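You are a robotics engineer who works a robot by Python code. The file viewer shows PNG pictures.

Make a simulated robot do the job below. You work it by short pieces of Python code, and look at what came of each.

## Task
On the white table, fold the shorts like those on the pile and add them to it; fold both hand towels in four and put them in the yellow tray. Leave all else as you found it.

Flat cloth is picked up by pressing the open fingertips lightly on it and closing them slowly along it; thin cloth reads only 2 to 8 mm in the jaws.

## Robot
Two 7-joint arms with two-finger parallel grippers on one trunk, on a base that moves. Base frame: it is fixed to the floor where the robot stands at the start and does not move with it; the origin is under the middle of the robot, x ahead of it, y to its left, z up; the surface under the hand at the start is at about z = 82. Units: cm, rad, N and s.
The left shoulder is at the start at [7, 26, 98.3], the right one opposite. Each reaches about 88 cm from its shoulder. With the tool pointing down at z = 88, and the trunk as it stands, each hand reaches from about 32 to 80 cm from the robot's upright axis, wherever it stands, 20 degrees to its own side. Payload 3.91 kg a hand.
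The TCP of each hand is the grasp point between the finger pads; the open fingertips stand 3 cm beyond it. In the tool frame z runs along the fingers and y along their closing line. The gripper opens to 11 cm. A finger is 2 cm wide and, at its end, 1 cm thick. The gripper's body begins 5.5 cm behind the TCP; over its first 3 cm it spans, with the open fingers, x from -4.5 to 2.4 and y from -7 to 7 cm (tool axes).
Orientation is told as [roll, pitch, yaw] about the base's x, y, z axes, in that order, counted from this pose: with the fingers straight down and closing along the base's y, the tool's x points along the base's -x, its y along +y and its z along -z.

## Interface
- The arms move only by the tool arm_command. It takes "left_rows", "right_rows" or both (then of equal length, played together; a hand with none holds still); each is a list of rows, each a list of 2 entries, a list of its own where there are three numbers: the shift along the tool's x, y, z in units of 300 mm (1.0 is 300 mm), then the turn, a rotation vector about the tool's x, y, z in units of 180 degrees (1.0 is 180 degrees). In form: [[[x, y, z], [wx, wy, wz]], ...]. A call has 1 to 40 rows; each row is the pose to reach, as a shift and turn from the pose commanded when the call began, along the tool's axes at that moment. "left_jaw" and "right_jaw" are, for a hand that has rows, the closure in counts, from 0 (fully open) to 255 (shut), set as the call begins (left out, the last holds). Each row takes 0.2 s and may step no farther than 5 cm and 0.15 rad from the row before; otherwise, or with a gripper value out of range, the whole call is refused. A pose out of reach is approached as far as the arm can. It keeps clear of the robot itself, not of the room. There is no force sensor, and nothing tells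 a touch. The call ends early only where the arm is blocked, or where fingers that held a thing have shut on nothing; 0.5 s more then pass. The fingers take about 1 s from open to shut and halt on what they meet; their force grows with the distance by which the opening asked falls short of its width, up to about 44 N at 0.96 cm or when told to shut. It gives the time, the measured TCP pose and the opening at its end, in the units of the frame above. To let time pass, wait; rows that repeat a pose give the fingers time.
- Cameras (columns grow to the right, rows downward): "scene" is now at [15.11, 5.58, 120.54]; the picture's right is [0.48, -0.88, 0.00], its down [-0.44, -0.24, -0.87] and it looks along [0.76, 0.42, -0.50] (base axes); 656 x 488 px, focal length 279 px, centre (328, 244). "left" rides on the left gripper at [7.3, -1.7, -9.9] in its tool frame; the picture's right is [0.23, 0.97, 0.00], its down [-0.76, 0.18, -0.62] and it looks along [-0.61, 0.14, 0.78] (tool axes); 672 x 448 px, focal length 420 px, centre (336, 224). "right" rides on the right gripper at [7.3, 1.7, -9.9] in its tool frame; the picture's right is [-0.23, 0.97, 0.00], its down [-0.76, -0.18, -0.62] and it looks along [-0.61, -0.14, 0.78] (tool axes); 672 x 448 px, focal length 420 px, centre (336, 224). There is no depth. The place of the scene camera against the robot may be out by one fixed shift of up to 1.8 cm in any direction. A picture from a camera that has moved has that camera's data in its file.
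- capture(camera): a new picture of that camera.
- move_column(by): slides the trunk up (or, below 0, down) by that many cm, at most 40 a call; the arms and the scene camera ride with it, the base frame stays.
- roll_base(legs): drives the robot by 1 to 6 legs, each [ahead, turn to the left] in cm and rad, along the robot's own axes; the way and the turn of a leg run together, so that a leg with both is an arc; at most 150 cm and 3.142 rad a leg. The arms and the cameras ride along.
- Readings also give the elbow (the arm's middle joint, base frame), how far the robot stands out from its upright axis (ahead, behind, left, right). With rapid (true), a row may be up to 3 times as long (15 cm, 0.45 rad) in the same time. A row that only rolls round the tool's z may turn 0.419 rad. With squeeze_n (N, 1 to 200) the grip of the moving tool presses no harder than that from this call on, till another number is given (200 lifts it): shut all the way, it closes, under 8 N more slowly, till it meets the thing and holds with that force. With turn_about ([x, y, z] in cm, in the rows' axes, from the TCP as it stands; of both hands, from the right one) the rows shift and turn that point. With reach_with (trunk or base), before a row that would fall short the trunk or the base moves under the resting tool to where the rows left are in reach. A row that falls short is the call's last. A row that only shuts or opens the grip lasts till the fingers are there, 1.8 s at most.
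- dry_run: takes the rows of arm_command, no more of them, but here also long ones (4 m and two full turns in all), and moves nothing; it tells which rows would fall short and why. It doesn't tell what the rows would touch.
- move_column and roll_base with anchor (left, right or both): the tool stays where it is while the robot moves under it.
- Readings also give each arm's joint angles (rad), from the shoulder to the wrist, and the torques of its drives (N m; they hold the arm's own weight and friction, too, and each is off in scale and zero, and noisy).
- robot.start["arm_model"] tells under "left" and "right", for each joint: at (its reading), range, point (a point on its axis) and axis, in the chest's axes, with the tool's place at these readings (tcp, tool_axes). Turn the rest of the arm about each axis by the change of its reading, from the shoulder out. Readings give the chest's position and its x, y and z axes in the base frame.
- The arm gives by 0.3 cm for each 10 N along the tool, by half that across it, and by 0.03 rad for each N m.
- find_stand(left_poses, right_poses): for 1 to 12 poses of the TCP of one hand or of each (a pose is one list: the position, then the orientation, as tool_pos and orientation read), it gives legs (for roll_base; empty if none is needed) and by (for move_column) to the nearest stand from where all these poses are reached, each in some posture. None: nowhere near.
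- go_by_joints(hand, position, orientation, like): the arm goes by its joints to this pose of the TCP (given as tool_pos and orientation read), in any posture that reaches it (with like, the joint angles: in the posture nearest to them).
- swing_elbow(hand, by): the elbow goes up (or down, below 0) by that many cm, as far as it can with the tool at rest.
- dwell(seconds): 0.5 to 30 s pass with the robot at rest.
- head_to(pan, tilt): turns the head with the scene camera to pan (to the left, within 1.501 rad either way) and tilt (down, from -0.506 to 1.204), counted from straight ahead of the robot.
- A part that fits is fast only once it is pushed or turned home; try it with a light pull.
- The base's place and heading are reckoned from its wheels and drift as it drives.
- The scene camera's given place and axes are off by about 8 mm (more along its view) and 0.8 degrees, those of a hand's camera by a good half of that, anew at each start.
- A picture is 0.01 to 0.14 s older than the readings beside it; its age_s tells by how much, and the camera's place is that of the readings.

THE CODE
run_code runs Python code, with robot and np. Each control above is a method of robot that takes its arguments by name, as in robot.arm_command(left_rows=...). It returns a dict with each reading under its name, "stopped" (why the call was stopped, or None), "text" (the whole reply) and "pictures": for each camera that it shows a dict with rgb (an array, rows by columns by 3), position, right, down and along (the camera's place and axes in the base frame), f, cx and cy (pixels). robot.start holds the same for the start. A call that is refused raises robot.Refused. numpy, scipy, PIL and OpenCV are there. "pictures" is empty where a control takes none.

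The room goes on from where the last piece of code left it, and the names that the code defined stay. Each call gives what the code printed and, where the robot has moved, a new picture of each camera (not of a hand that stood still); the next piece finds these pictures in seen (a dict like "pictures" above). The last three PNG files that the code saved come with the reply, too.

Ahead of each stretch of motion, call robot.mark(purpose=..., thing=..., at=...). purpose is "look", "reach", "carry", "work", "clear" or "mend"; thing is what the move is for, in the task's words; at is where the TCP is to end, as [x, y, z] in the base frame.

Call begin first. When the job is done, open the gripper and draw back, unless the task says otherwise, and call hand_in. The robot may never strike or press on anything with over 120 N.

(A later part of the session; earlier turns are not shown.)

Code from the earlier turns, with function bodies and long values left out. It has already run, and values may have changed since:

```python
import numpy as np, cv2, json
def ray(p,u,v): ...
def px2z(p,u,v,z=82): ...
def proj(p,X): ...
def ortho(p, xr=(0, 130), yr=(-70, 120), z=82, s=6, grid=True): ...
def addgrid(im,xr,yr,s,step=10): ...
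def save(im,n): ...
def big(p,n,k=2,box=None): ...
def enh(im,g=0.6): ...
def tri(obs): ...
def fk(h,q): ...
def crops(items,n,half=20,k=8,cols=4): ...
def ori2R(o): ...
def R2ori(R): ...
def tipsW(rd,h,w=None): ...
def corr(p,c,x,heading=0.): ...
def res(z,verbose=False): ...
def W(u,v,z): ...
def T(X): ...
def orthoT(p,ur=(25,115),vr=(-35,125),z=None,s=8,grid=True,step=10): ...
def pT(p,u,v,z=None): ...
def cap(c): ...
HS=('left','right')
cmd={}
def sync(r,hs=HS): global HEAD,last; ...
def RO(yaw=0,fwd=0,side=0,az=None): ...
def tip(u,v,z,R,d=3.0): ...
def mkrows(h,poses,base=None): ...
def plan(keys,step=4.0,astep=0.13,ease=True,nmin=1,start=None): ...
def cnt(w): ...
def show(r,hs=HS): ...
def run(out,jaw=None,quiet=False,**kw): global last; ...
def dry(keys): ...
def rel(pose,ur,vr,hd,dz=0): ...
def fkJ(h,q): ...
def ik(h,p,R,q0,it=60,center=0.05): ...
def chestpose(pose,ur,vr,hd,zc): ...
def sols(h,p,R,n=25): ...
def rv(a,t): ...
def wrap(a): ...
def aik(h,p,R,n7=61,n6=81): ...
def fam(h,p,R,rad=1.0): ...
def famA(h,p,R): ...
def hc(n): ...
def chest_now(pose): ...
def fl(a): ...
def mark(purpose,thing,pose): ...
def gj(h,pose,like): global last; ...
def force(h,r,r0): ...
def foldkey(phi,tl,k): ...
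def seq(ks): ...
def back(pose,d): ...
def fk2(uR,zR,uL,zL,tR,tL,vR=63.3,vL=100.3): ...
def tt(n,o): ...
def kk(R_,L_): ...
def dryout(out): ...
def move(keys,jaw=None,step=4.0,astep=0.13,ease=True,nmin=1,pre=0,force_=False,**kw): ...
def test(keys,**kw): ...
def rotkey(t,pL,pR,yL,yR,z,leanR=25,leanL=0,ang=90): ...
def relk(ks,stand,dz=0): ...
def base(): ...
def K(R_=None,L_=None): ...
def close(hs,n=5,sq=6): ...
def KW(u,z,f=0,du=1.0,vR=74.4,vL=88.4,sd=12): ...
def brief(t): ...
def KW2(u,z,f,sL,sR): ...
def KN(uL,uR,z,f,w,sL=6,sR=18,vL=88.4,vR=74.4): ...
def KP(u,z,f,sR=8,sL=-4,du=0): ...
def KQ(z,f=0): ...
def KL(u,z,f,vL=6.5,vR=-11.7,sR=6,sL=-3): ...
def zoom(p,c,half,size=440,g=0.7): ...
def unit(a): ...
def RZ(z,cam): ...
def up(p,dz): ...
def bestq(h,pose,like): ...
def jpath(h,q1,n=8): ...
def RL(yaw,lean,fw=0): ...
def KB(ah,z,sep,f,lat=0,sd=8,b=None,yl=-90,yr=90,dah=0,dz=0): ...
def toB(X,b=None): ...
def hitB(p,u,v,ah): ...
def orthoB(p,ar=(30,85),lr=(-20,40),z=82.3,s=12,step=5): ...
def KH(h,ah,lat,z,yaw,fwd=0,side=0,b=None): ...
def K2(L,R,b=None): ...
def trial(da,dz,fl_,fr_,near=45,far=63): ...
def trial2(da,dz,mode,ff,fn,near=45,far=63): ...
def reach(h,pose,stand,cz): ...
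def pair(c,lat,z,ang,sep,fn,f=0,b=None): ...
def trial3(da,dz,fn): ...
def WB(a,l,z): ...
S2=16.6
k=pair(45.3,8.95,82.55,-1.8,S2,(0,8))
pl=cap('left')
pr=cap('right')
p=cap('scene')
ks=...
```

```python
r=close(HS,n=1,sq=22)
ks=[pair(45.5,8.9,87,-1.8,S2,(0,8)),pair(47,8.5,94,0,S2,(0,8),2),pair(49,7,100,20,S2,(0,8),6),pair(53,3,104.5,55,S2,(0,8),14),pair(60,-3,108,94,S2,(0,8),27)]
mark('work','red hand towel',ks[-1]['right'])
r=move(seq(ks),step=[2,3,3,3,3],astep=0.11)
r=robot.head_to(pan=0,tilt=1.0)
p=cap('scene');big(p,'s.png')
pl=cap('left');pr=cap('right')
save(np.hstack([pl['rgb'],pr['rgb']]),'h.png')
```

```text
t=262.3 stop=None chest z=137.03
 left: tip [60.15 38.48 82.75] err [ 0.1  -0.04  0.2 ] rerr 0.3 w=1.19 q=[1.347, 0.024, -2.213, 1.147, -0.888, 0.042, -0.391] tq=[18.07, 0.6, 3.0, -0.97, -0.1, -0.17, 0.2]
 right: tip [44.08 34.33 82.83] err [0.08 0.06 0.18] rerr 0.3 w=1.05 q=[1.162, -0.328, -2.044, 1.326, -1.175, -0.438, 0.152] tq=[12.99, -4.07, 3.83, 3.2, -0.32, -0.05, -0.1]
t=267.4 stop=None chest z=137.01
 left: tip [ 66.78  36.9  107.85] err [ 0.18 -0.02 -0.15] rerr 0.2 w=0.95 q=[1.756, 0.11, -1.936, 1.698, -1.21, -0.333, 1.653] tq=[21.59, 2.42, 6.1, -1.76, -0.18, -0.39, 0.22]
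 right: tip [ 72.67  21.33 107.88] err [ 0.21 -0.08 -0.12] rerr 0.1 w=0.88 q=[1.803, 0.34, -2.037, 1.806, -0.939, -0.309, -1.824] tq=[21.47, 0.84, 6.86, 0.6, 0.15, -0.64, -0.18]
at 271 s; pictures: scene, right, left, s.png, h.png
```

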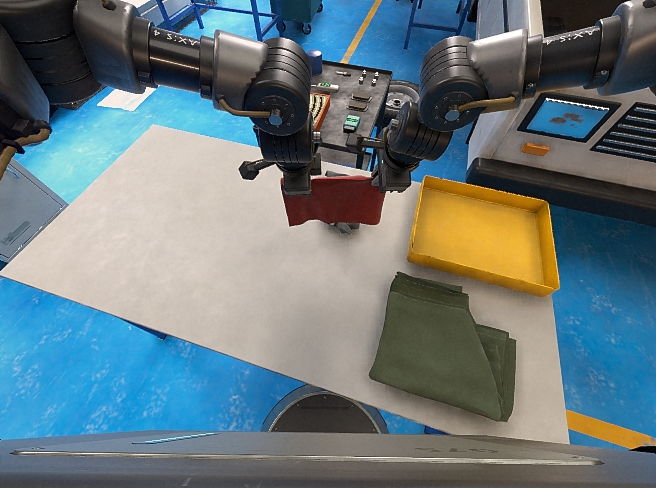

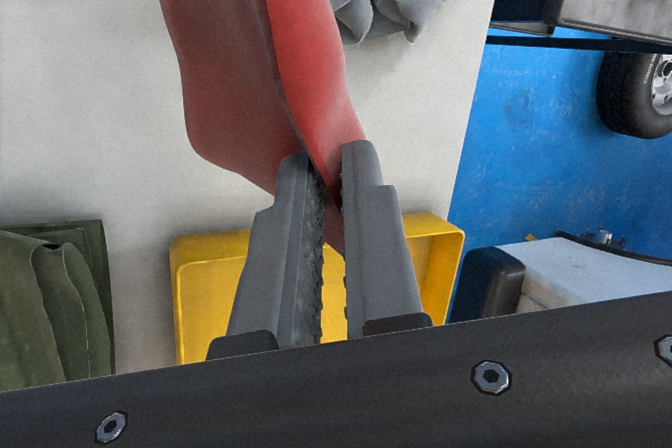

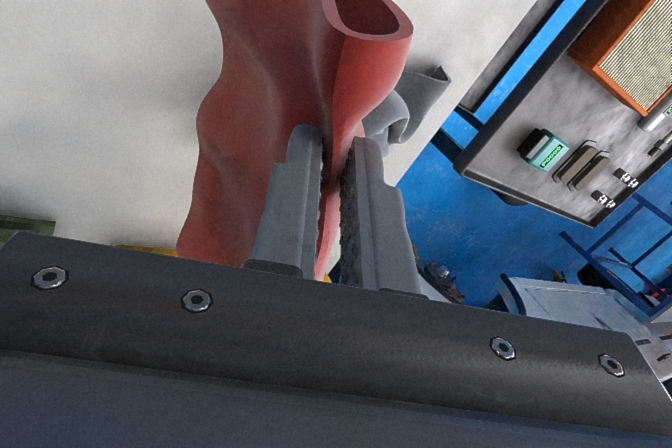

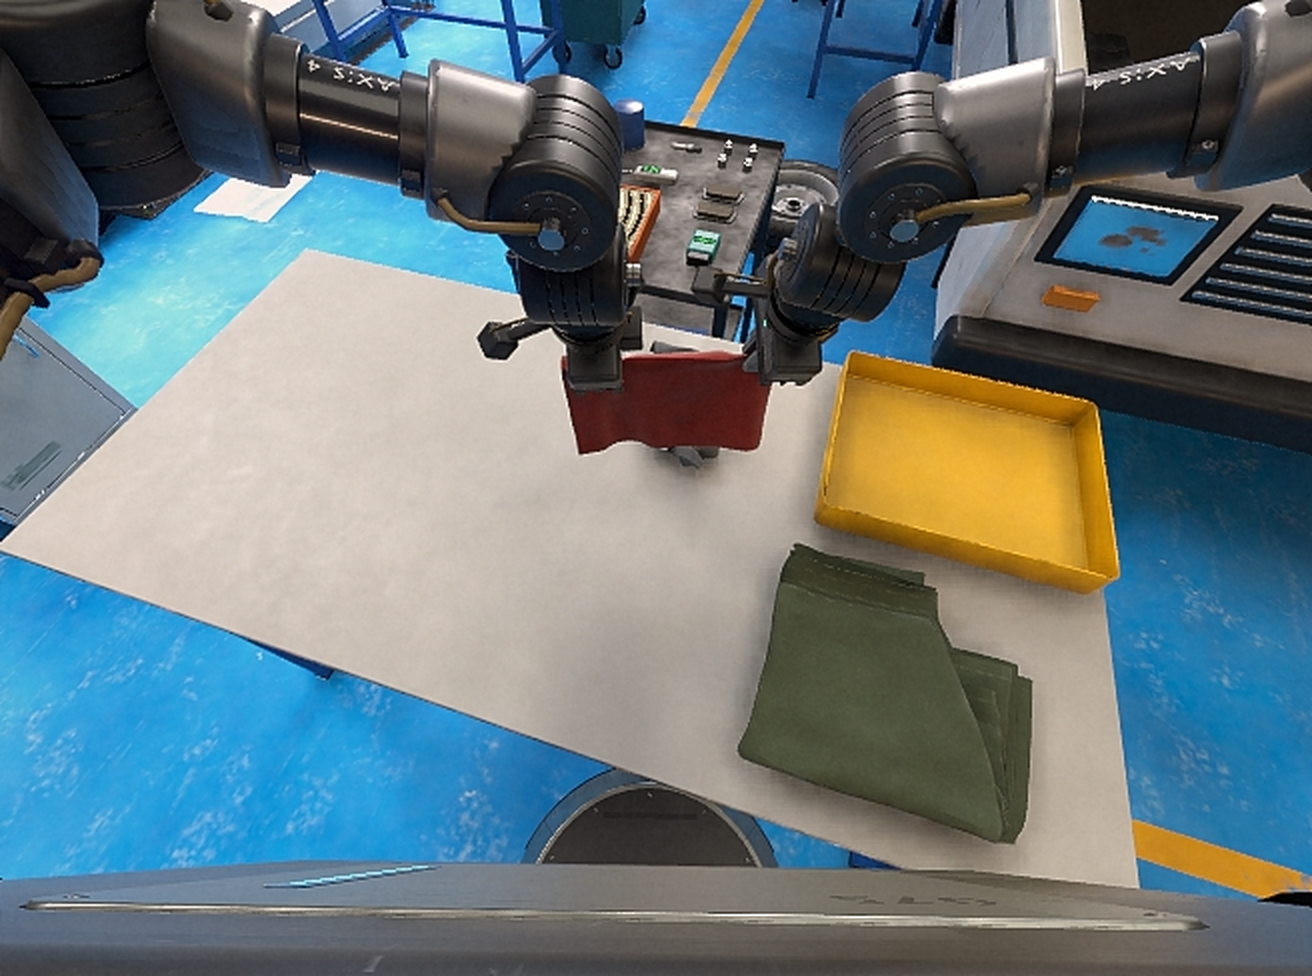

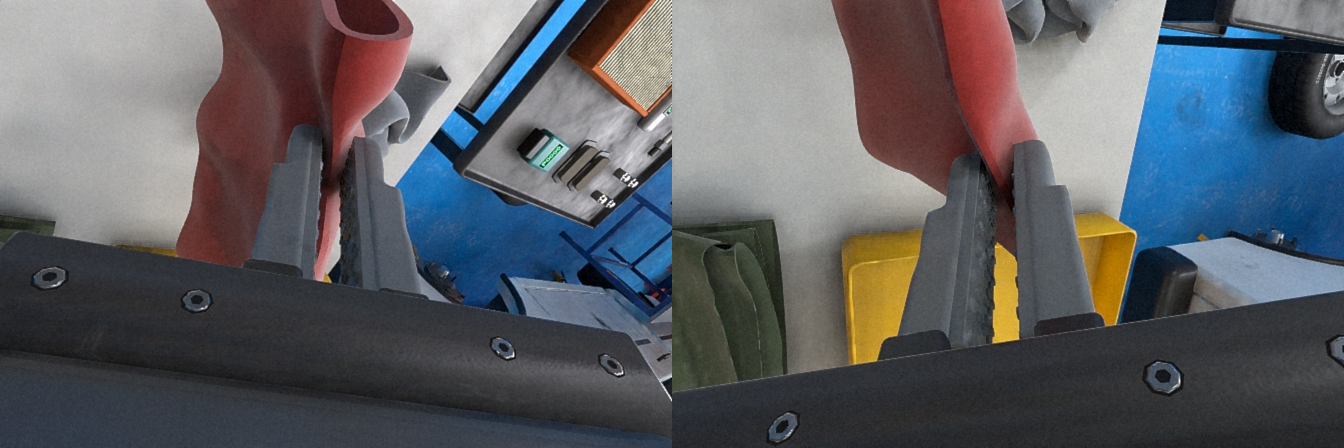

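```python
O=np.zeros(3)
def PT(u,v,z,f,sep=None,ang=90,fn=(0,8)): return pair(u,v,z,ang,sep or S2,fn,f,b=O)
b=base()
for hd in(-9,-12,-15):
  for dz in(-12,-16):
    ks=[PT(91,-8.5,96,38),PT(88,-8.5,89,36),PT(83.5,-8.5,84.7,30),PT(80.5,-8.5,84.5,14),PT(79,-8.5,92,12)]
    print(hd,dz,brief(dryout(plan(seq(relk(ks,(b[0],b[1],hd),dz))))))
```

```text
-9 -12 OK
-9 -16 left : row 7, 8, 9, 10, 11, 12, 13, 14, 15, 16, 17, 18, 19, 20, 21 (row 7: joint 2, 3 at its end ; short by 0.9 cm and 0.017 rad
-12 -12 left : row 8, 9, 10, 11, 12, 13, 17, 18, 19 (row 8: joint 2, 3 at its end ; short by 0.7 cm and 0.017 rad
-12 -16 left : row 9, 10, 11, 19 (row 9: joint 2, 3 at its end ; short by 0.6 cm and 0.017 rad
-15 -12 OK
-15 -16 OK
at 271 s; pictures: scene
```

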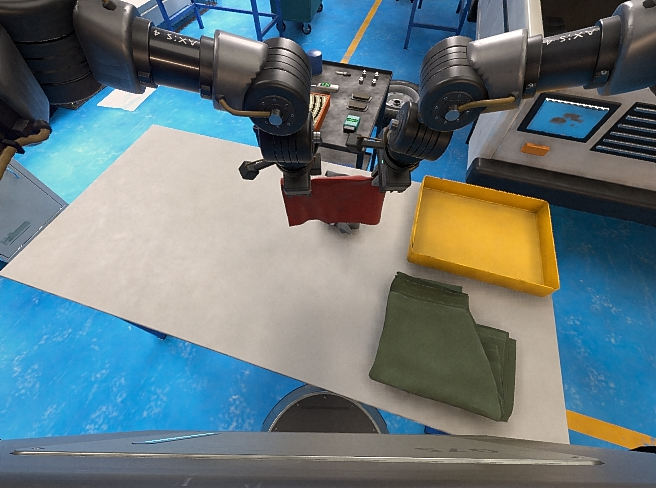

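```python
mark('carry','red hand towel',PT(83.5,-8.5,84.7,30)['right'])
r=robot.roll_base(legs=[[0,float(np.radians(-15-base()[2]))]]);sync(r);print(r['stopped'],base())
r=move(seq([PT(90,-8.5,109,38)]),step=3.5)
p=cap('scene');big(p,'s.png')
save(orthoT(p,(55,110),(-40,20),z=90,s=12,step=5),'o.png')
pl=cap('left');pr=cap('right')
save(np.hstack([pl['rgb'],pr['rgb']]),'h.png')
```

```text
None [ 11.1  14.4 -15.1]
t=276.6 stop=None chest z=137.03
 left: tip [ 9.0020e+01 -9.0000e-02  1.0895e+02] err [ 0.02  0.11 -0.04] rerr 0.2 w=0.92 q=[1.602, -0.246, -2.117, 0.497, -1.007, -0.094, 1.126] tq=[25.3, 0.84, 1.8, -5.05, 0.4, -0.59, 0.17]
 right: tip [ 89.93 -16.7  108.97] err [-0.08  0.1  -0.04] rerr 0.2 w=0.82 q=[1.602, 0.052, -2.133, 0.621, -0.548, 0.271, -2.553] tq=[26.86, 1.04, 4.01, -2.19, 1.29, -0.47, -0.23]
at 280 s; pictures: scene, right, left, s.png, o.png, h.png
```

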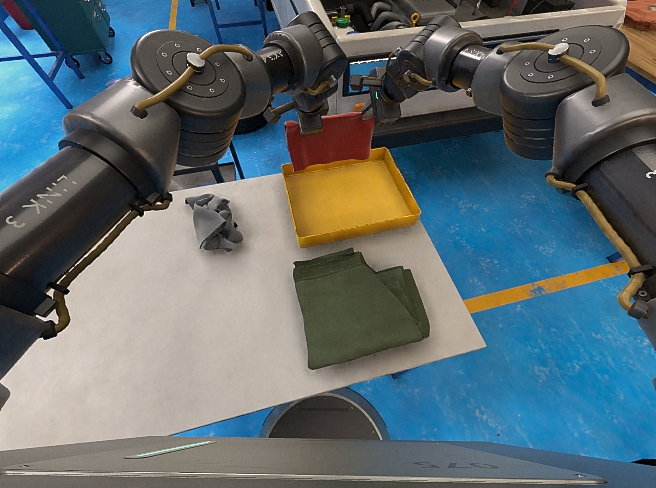

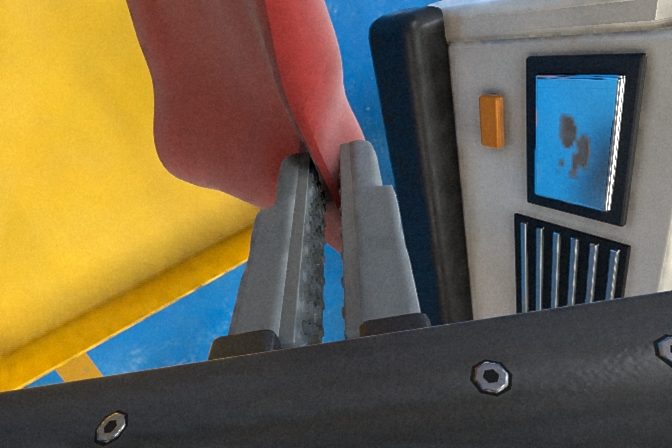

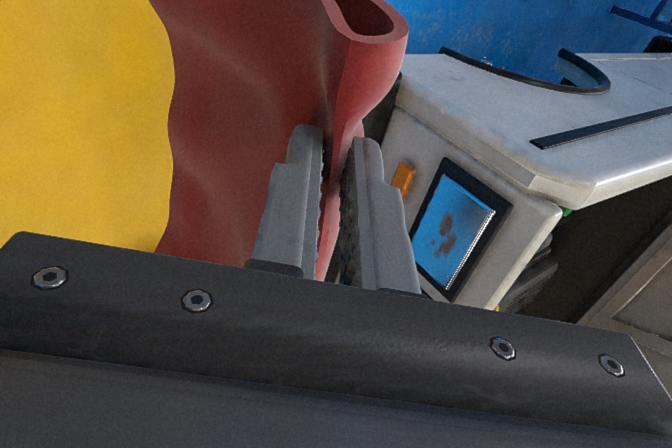

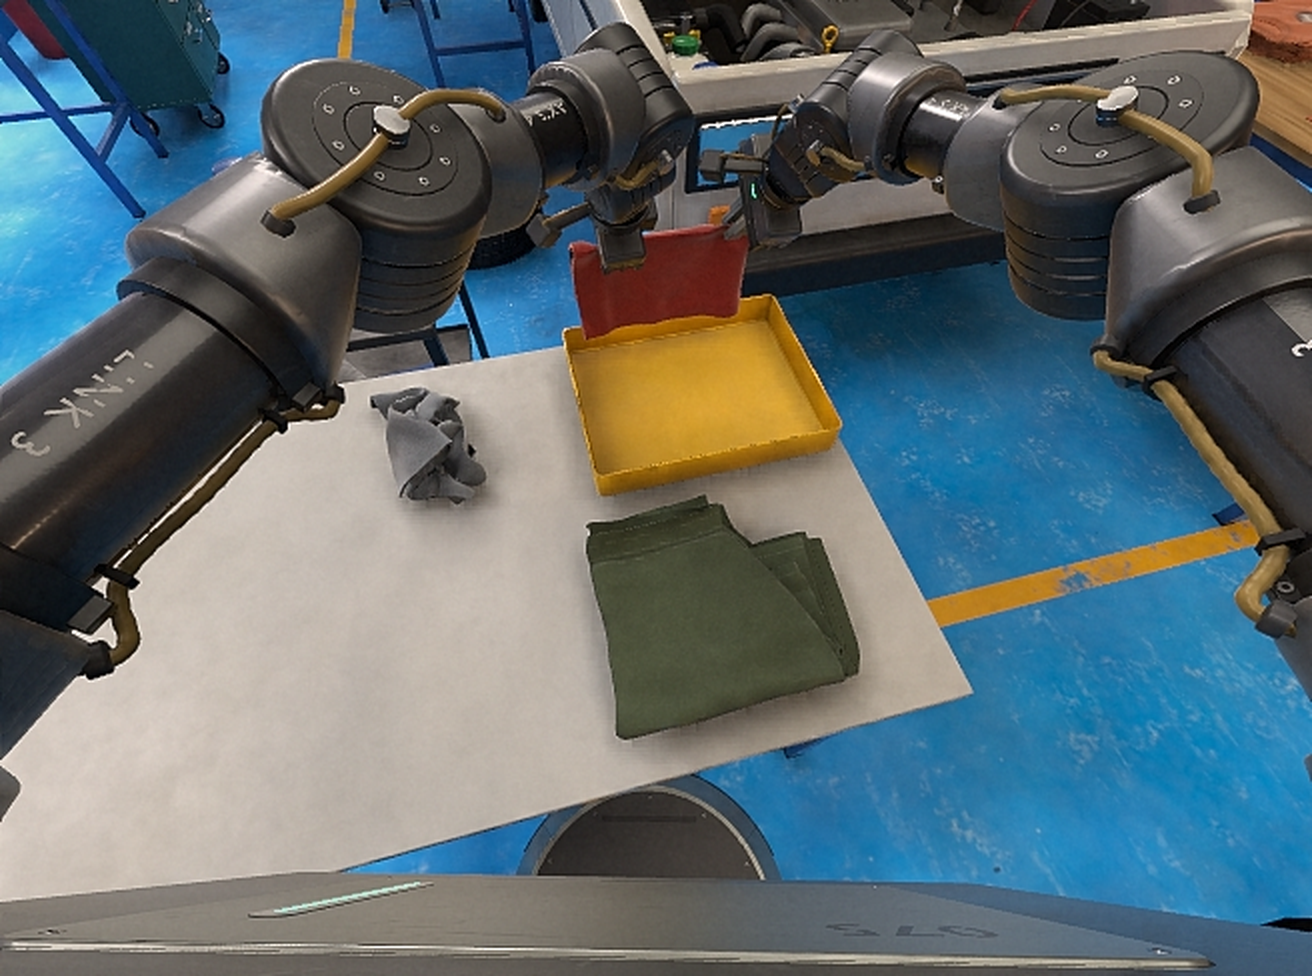

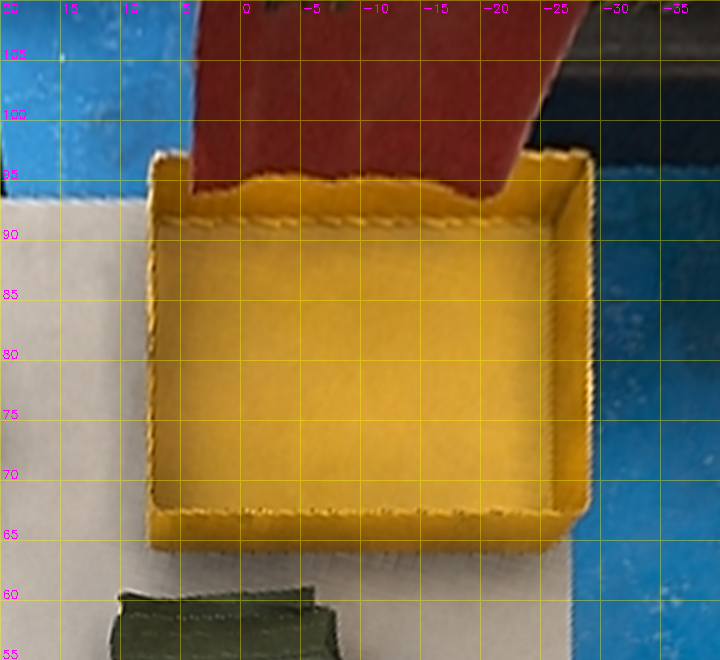

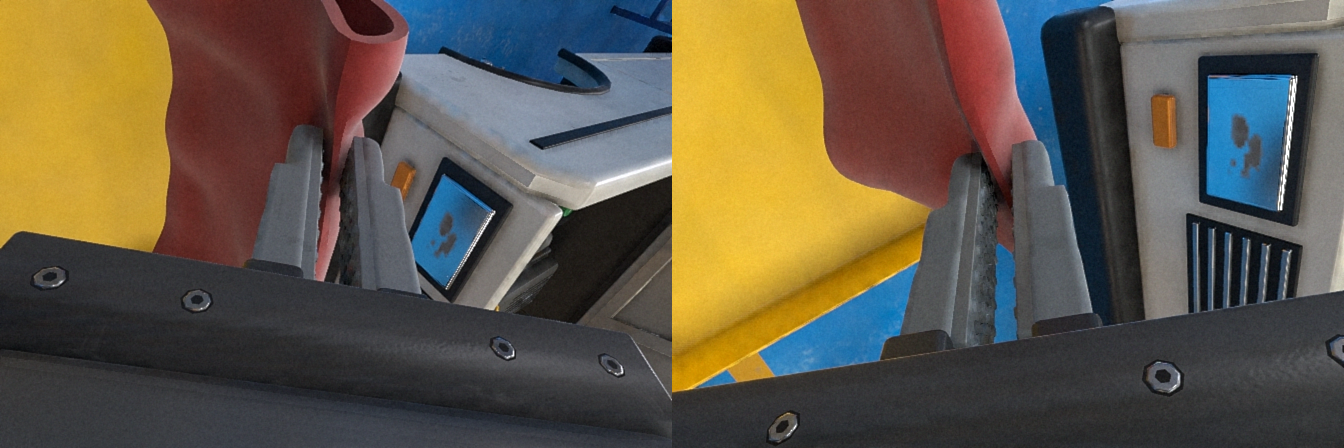

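```python
tt('near half right corner',[(p,368,158),(pr,160,165)])
r=robot.move_column(by=-12);sync(r);show(r)
p=cap('scene');big(p,'s.png',3,(230,60,470,300))
pl=cap('left');pr=cap('right')
save(np.hstack([pl['rgb'],pr['rgb']]),'h.png')
ks=[PT(93,-8.5,96.3,49),PT(92.5,-8.5,95,48),PT(88.5,-8.5,94.2,43),PT(84,-8.5,91,35),PT(80.5,-8.5,85.2,26)]
print(brief(dryout(plan(seq(ks)))))
```

```text
near half right corner [ 87.26 -18.17  95.8 ] [[-1.0, 0.2], [1.3, 5.3]]
t=284.2 stop=None chest z=125.12
 left: tip [90.05 -0.13 97.01] err [0. 0. 0.] rerr 0.0 w=0.92 q=[1.599, -0.248, -2.105, 0.487, -1.011, -0.103, 1.112] tq=[24.0, 0.55, 1.64, -4.7, 0.5, -0.5, 0.11]
 right: tip [ 89.99 -16.73  97.06] err [0. 0. 0.] rerr 0.0 w=0.82 q=[1.595, 0.052, -2.1, 0.607, -0.569, 0.26, -2.585] tq=[25.54, -0.09, 3.59, -2.12, 1.35, -0.32, -0.21]
OK
at 285 s; pictures: scene, right, left, s.png, h.png
```

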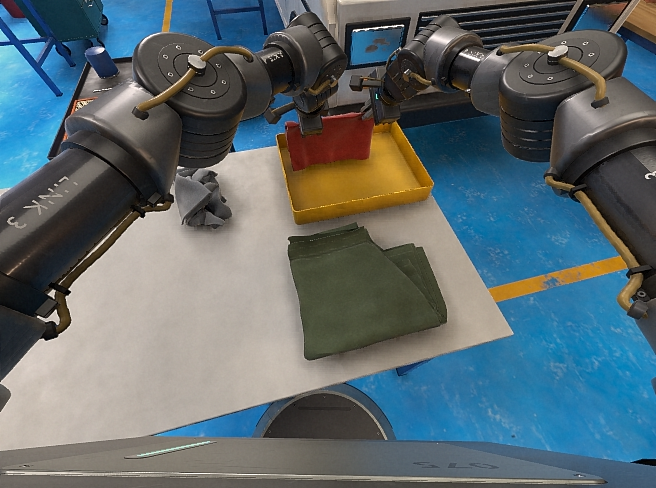

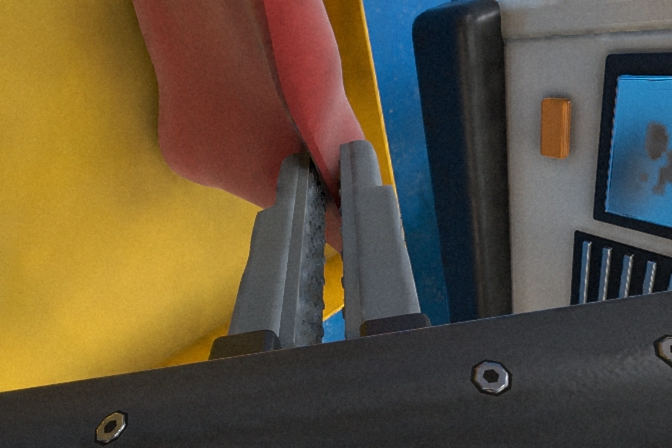

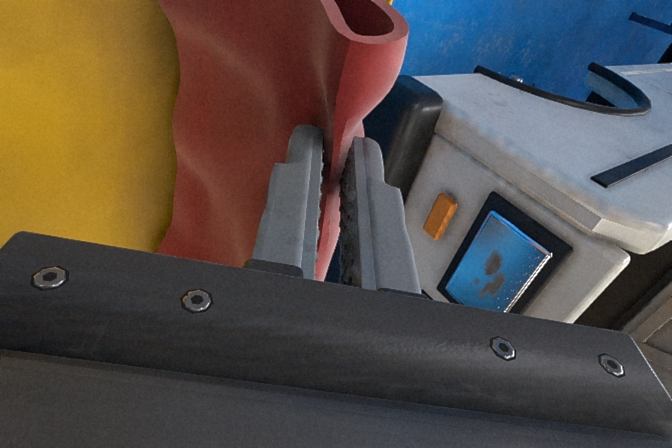

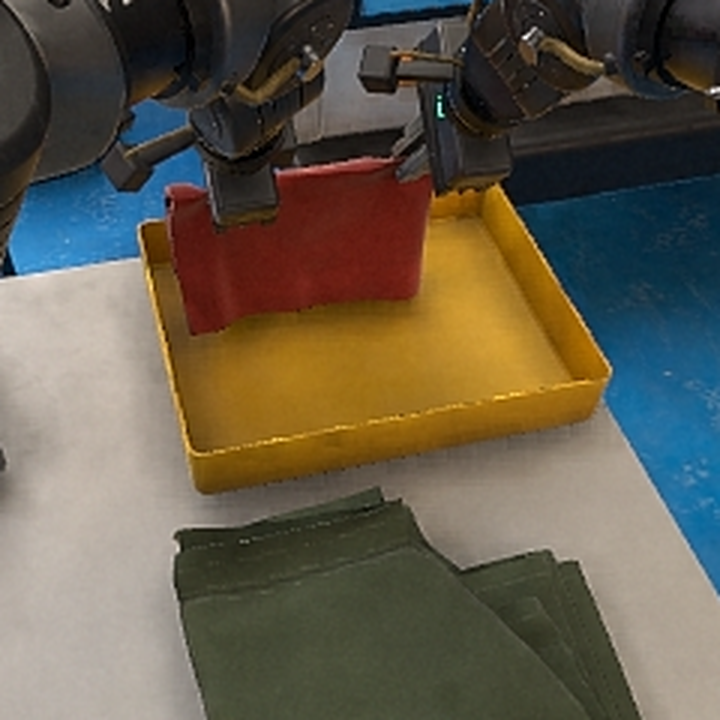

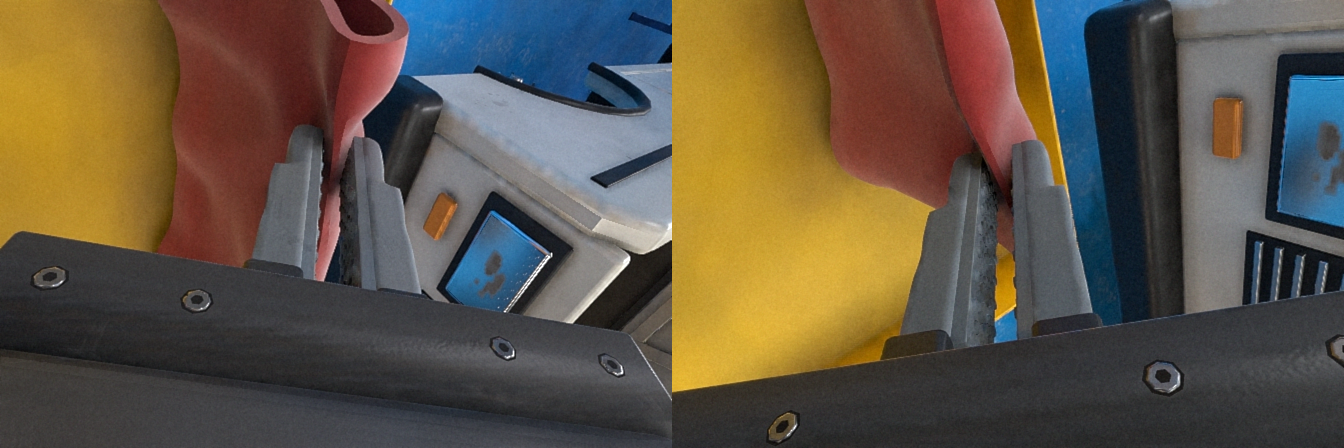

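```python
ks=[PT(94.5,-8.8,96.4,61),PT(93.2,-8.8,95.4,61),PT(89.5,-8.8,94.6,57),PT(86.5,-8.8,93.0,50)]
mark('carry','red hand towel',ks[-1]['right'])
r=move(seq(ks),step=[3,2,3,3])
p=cap('scene');big(p,'s.png',4,(250,90,450,250))
pl=cap('left');pr=cap('right')
save(np.hstack([pl['rgb'],pr['rgb']]),'h.png')
```

```text
t=287.4 stop=None chest z=125.03
 left: tip [86.49 -0.53 92.92] err [-0.02 -0.04 -0.09] rerr 0.5 w=0.85 q=[1.506, -0.126, -1.951, 0.909, -1.011, -0.681, 1.283] tq=[24.3, 0.73, 4.47, -2.12, 0.18, -0.71, 0.15]
 right: tip [ 86.55 -17.15  93.03] err [ 0.04 -0.04  0.02] rerr 0.3 w=0.78 q=[1.55, 0.286, -2.114, 1.107, -0.274, -0.188, -2.574] tq=[24.6, 0.09, 5.89, -1.04, 1.25, -0.41, -0.14]
at 288 s; pictures: scene, right, left, s.png, h.png
```

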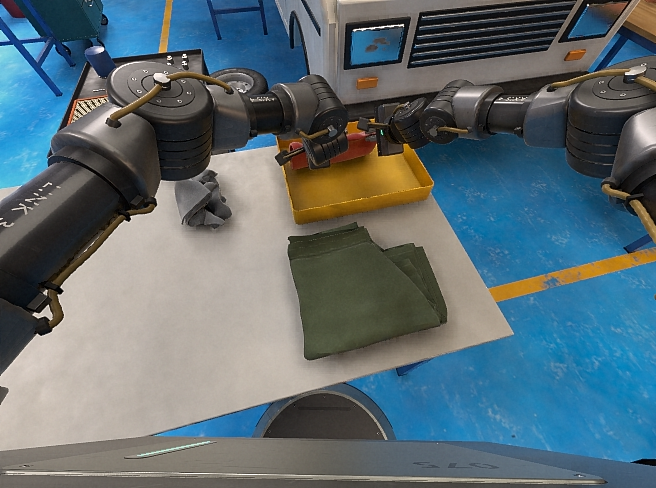

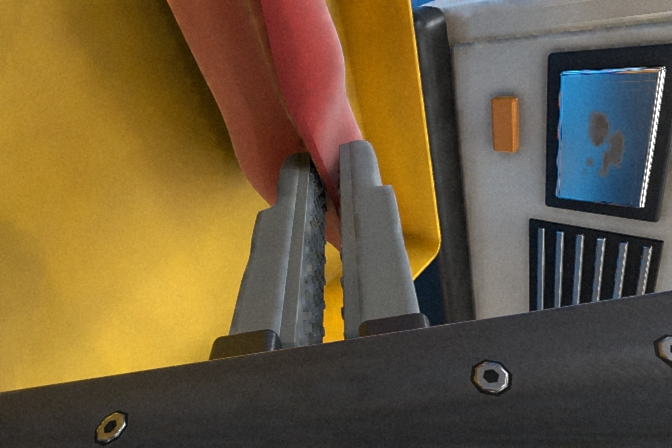

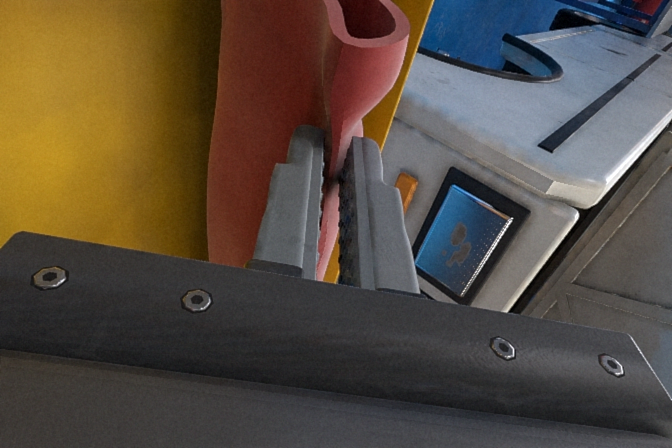

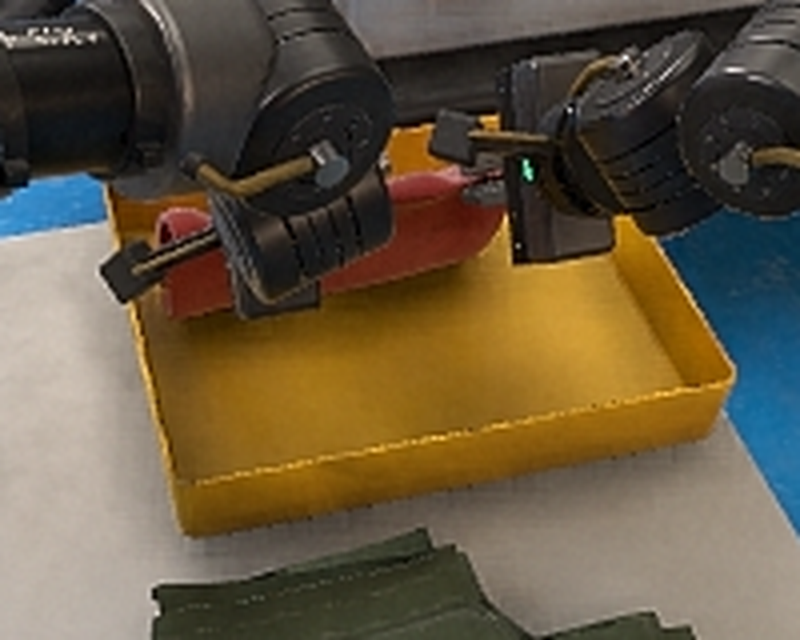

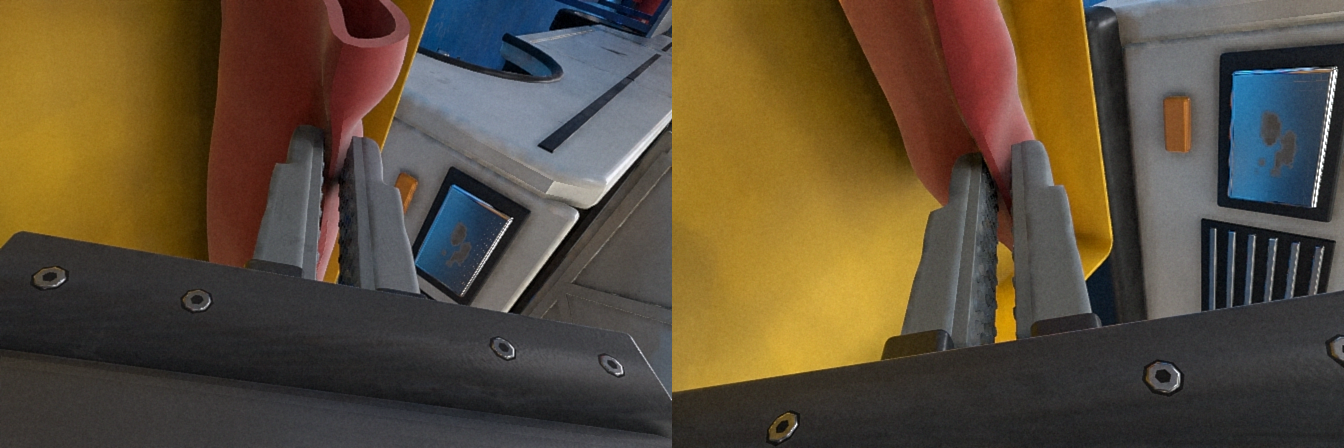

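```python
ks=[PT(83.5,-8.8,89.5,41),PT(81.3,-8.8,85.0,31)]
mark('carry','red hand towel',ks[-1]['right'])
r=move(seq(ks),step=2.5)
p=cap('scene');big(p,'s.png',4,(250,90,450,250))
pl=cap('left');pr=cap('right')
save(np.hstack([orthoT(pl,(66,102),(-32,10),z=83.5,s=15,step=5),orthoT(pr,(66,102),(-32,10),z=83.5,s=15,step=5)]),'h.png')
```

```text
t=289.2 stop=None chest z=125.03
 left: tip [81.25 -0.54 84.93] err [-0.05 -0.04 -0.07] rerr 0.2 w=0.82 q=[1.401, -0.15, -1.85, 0.759, -1.066, -0.438, 1.169] tq=[23.3, -0.39, 3.46, -1.1, 0.37, -0.43, 0.16]
 right: tip [ 81.28 -17.07  85.11] err [-0.01  0.03  0.11] rerr 0.2 w=0.75 q=[1.506, 0.209, -2.142, 0.977, -0.515, 0.052, -2.505] tq=[24.33, -0.04, 5.23, -0.53, 0.77, -0.32, -0.06]
at 289 s; pictures: scene, right, left, s.png, h.png
```

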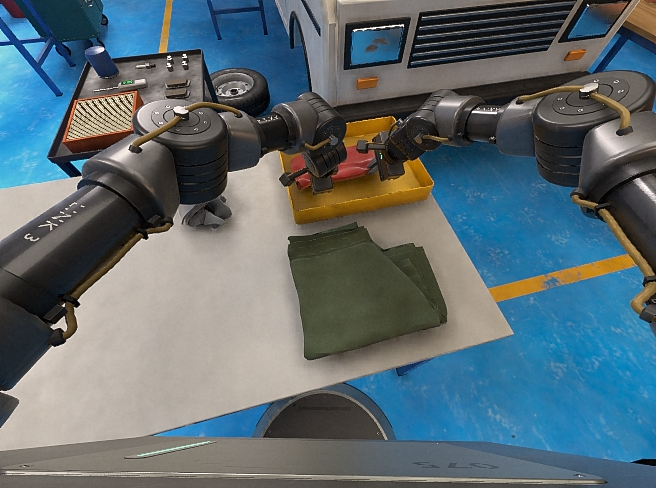

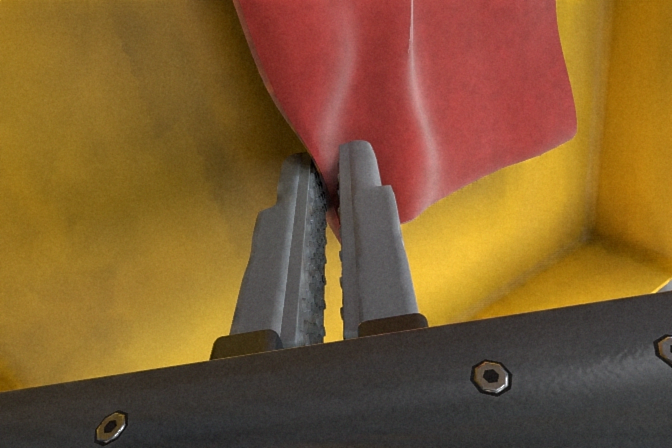

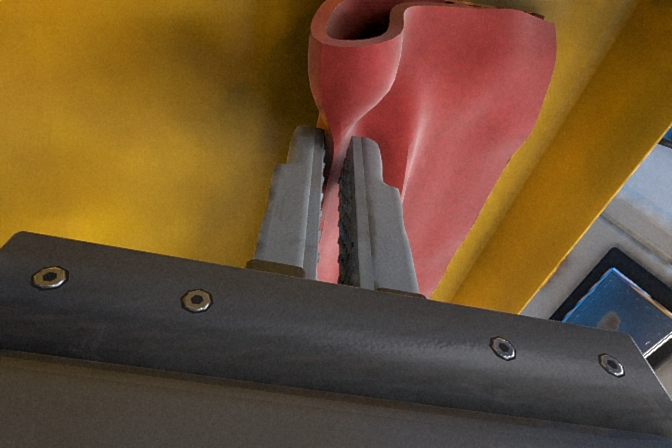

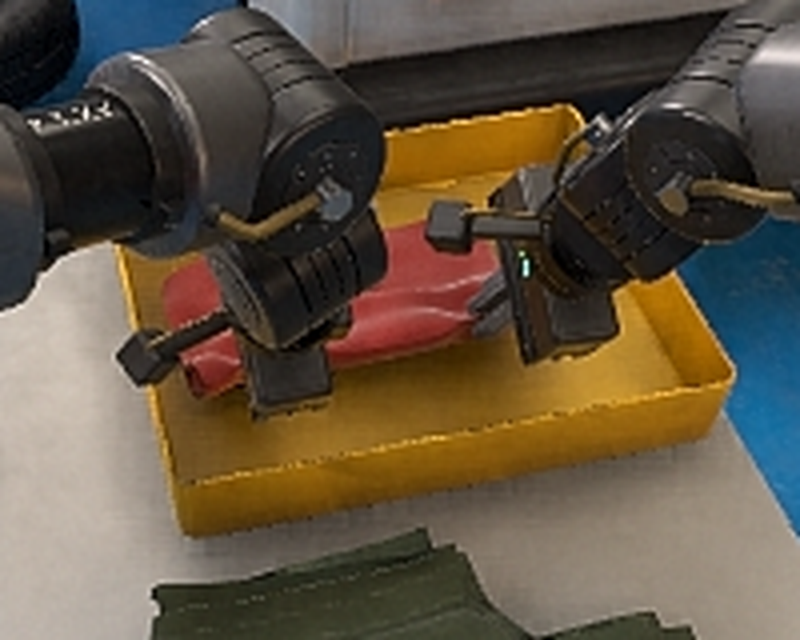

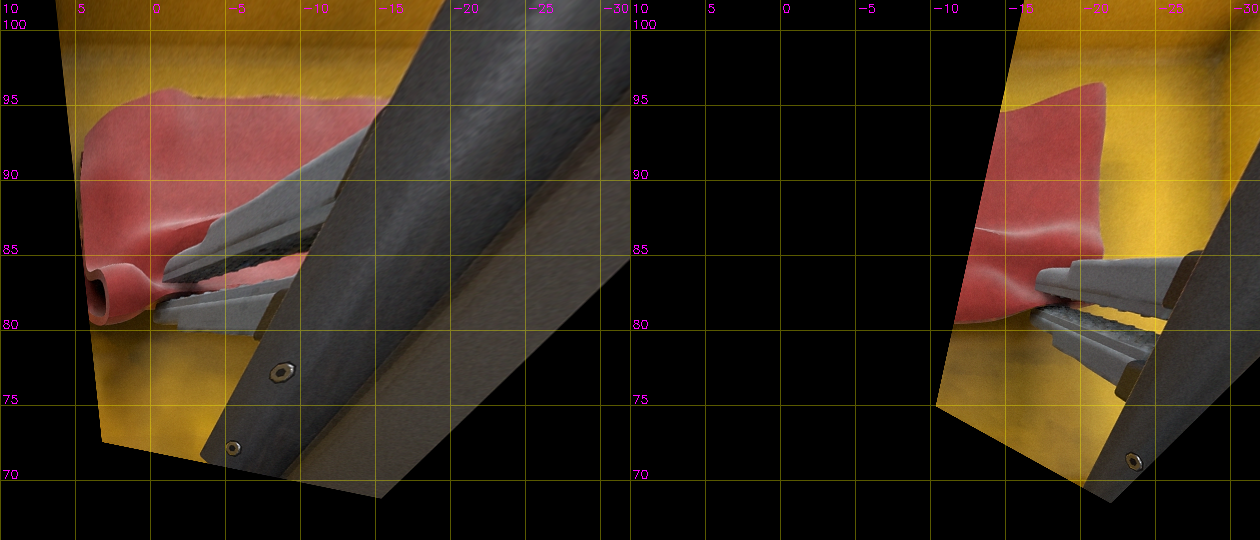

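```python
ks=[PT(79.6,-8.8,84.8,22),PT(77.3,-8.8,84.9,15),PT(76,-8,89,14,sep=17.5),PT(75,-5,99,22,sep=22)]
mark('clear','red hand towel',ks[-1]['right'])
r=move(seq(ks),jaw={'left':2.6,'right':2.6},step=[1.0,1.5,3,4],squeeze_n=200)
p=cap('scene');big(p,'s.png',4,(160,90,450,250))
pl=cap('left');pr=cap('right')
save(np.hstack([orthoT(pl,(66,102),(-32,10),z=83.5,s=15,step=5),orthoT(pr,(66,102),(-32,10),z=83.5,s=15,step=5)]),'h.png')
```

```text
t=291.6 stop=None chest z=125.04
 left: tip [75.01  5.97 98.92] err [ 0.01 -0.02 -0.08] rerr 0.4 w=2.62 q=[1.806, 0.077, -1.937, 1.431, -1.272, -0.101, 1.623] tq=[21.92, 1.25, 5.79, -2.98, -0.13, -0.26, 0.06]
 right: tip [ 75.1  -16.    98.99] err [ 0.11  0.02 -0.  ] rerr 0.5 w=2.55 q=[1.817, 0.312, -2.056, 1.337, -0.855, 0.141, -2.316] tq=[23.07, -0.54, 6.79, -1.42, 0.78, -0.15, -0.15]
at 292 s; pictures: scene, right, left, s.png, h.png
```

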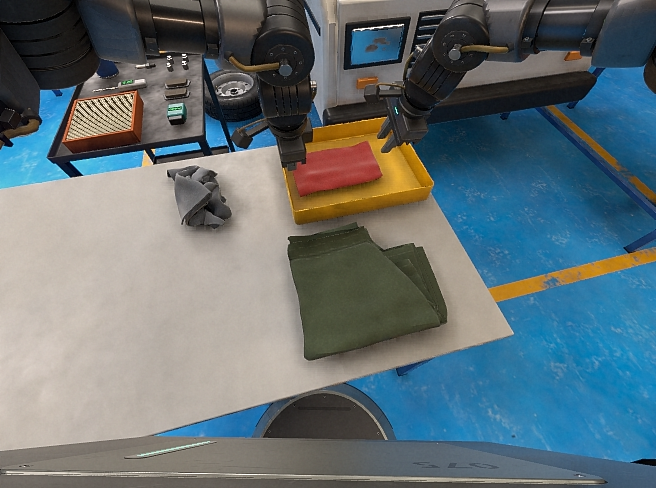

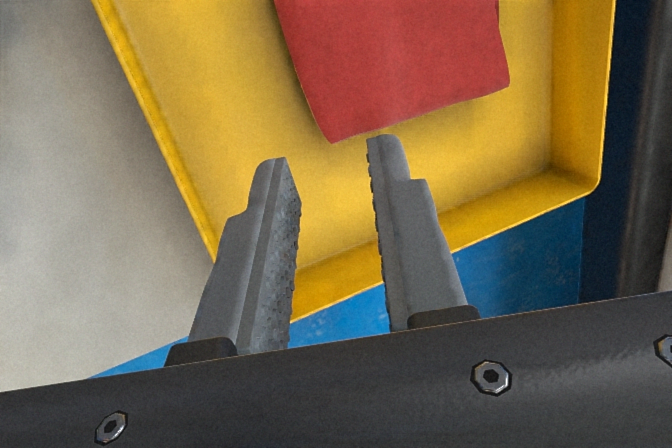

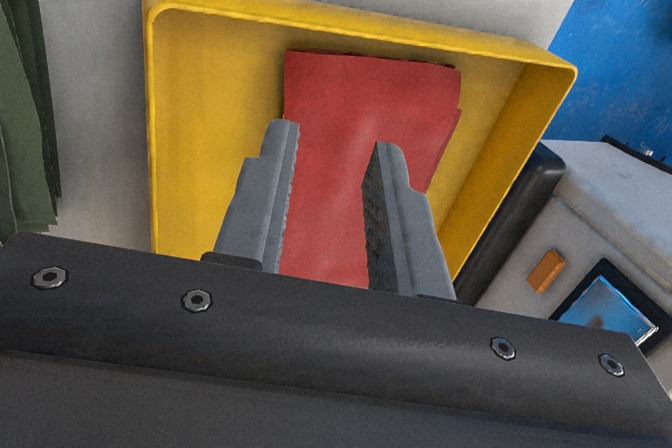

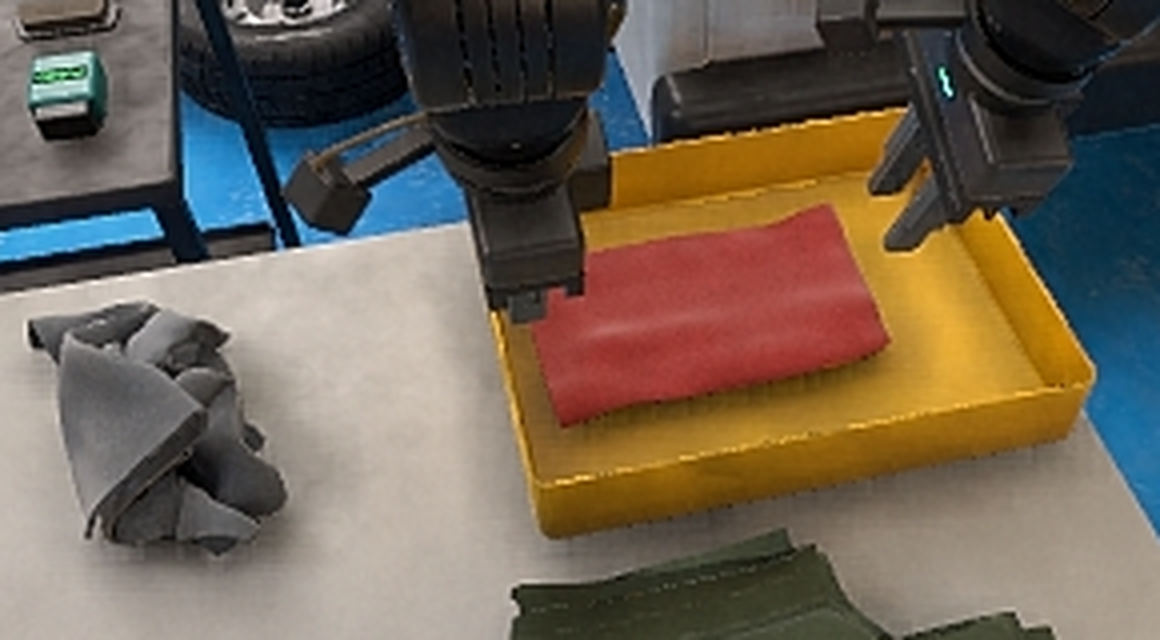

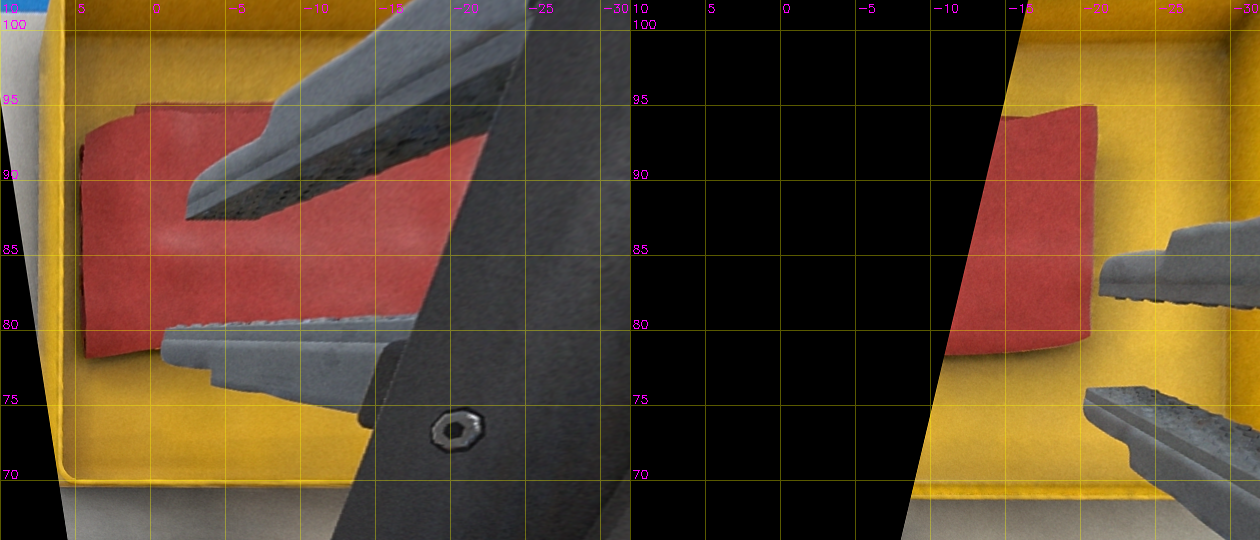

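```python
pA=p
robot.mark(purpose='reach',thing='grey hand towel',at=fl(W(82,20,102).round(1)))
r=robot.roll_base(legs=[[0,float(np.radians(12-base()[2]))]]);sync(r);print(r['stopped'],base());show(r)
p=cap('scene');pB=p
pl=cap('left');pr=cap('right');plB=pl
save(np.hstack([zoom(pA,W(85,30,86),45,640),zoom(pB,W(85,30,86),45,640)]),'s.png')
save(zoom(pl,W(85,30,86),200,900),'h.png')
```

```text
None [11.6 14.4 12.6]
t=293.5 stop=None chest z=125.04
 left: tip [71.77 36.31 98.95] err [0. 0. 0.] rerr 0.0 w=2.62 q=[1.806, 0.077, -1.937, 1.429, -1.274, -0.101, 1.621] tq=[22.17, 1.49, 5.33, -3.02, -0.14, -0.3, 0.15]
 right: tip [82.01 16.85 99.  ] err [0. 0. 0.] rerr 0.0 w=2.55 q=[1.817, 0.312, -2.058, 1.335, -0.852, 0.147, -2.325] tq=[23.05, 0.49, 6.86, -0.95, 0.85, -0.21, -0.17]
at 294 s; pictures: scene, right, left, s.png, h.png
```

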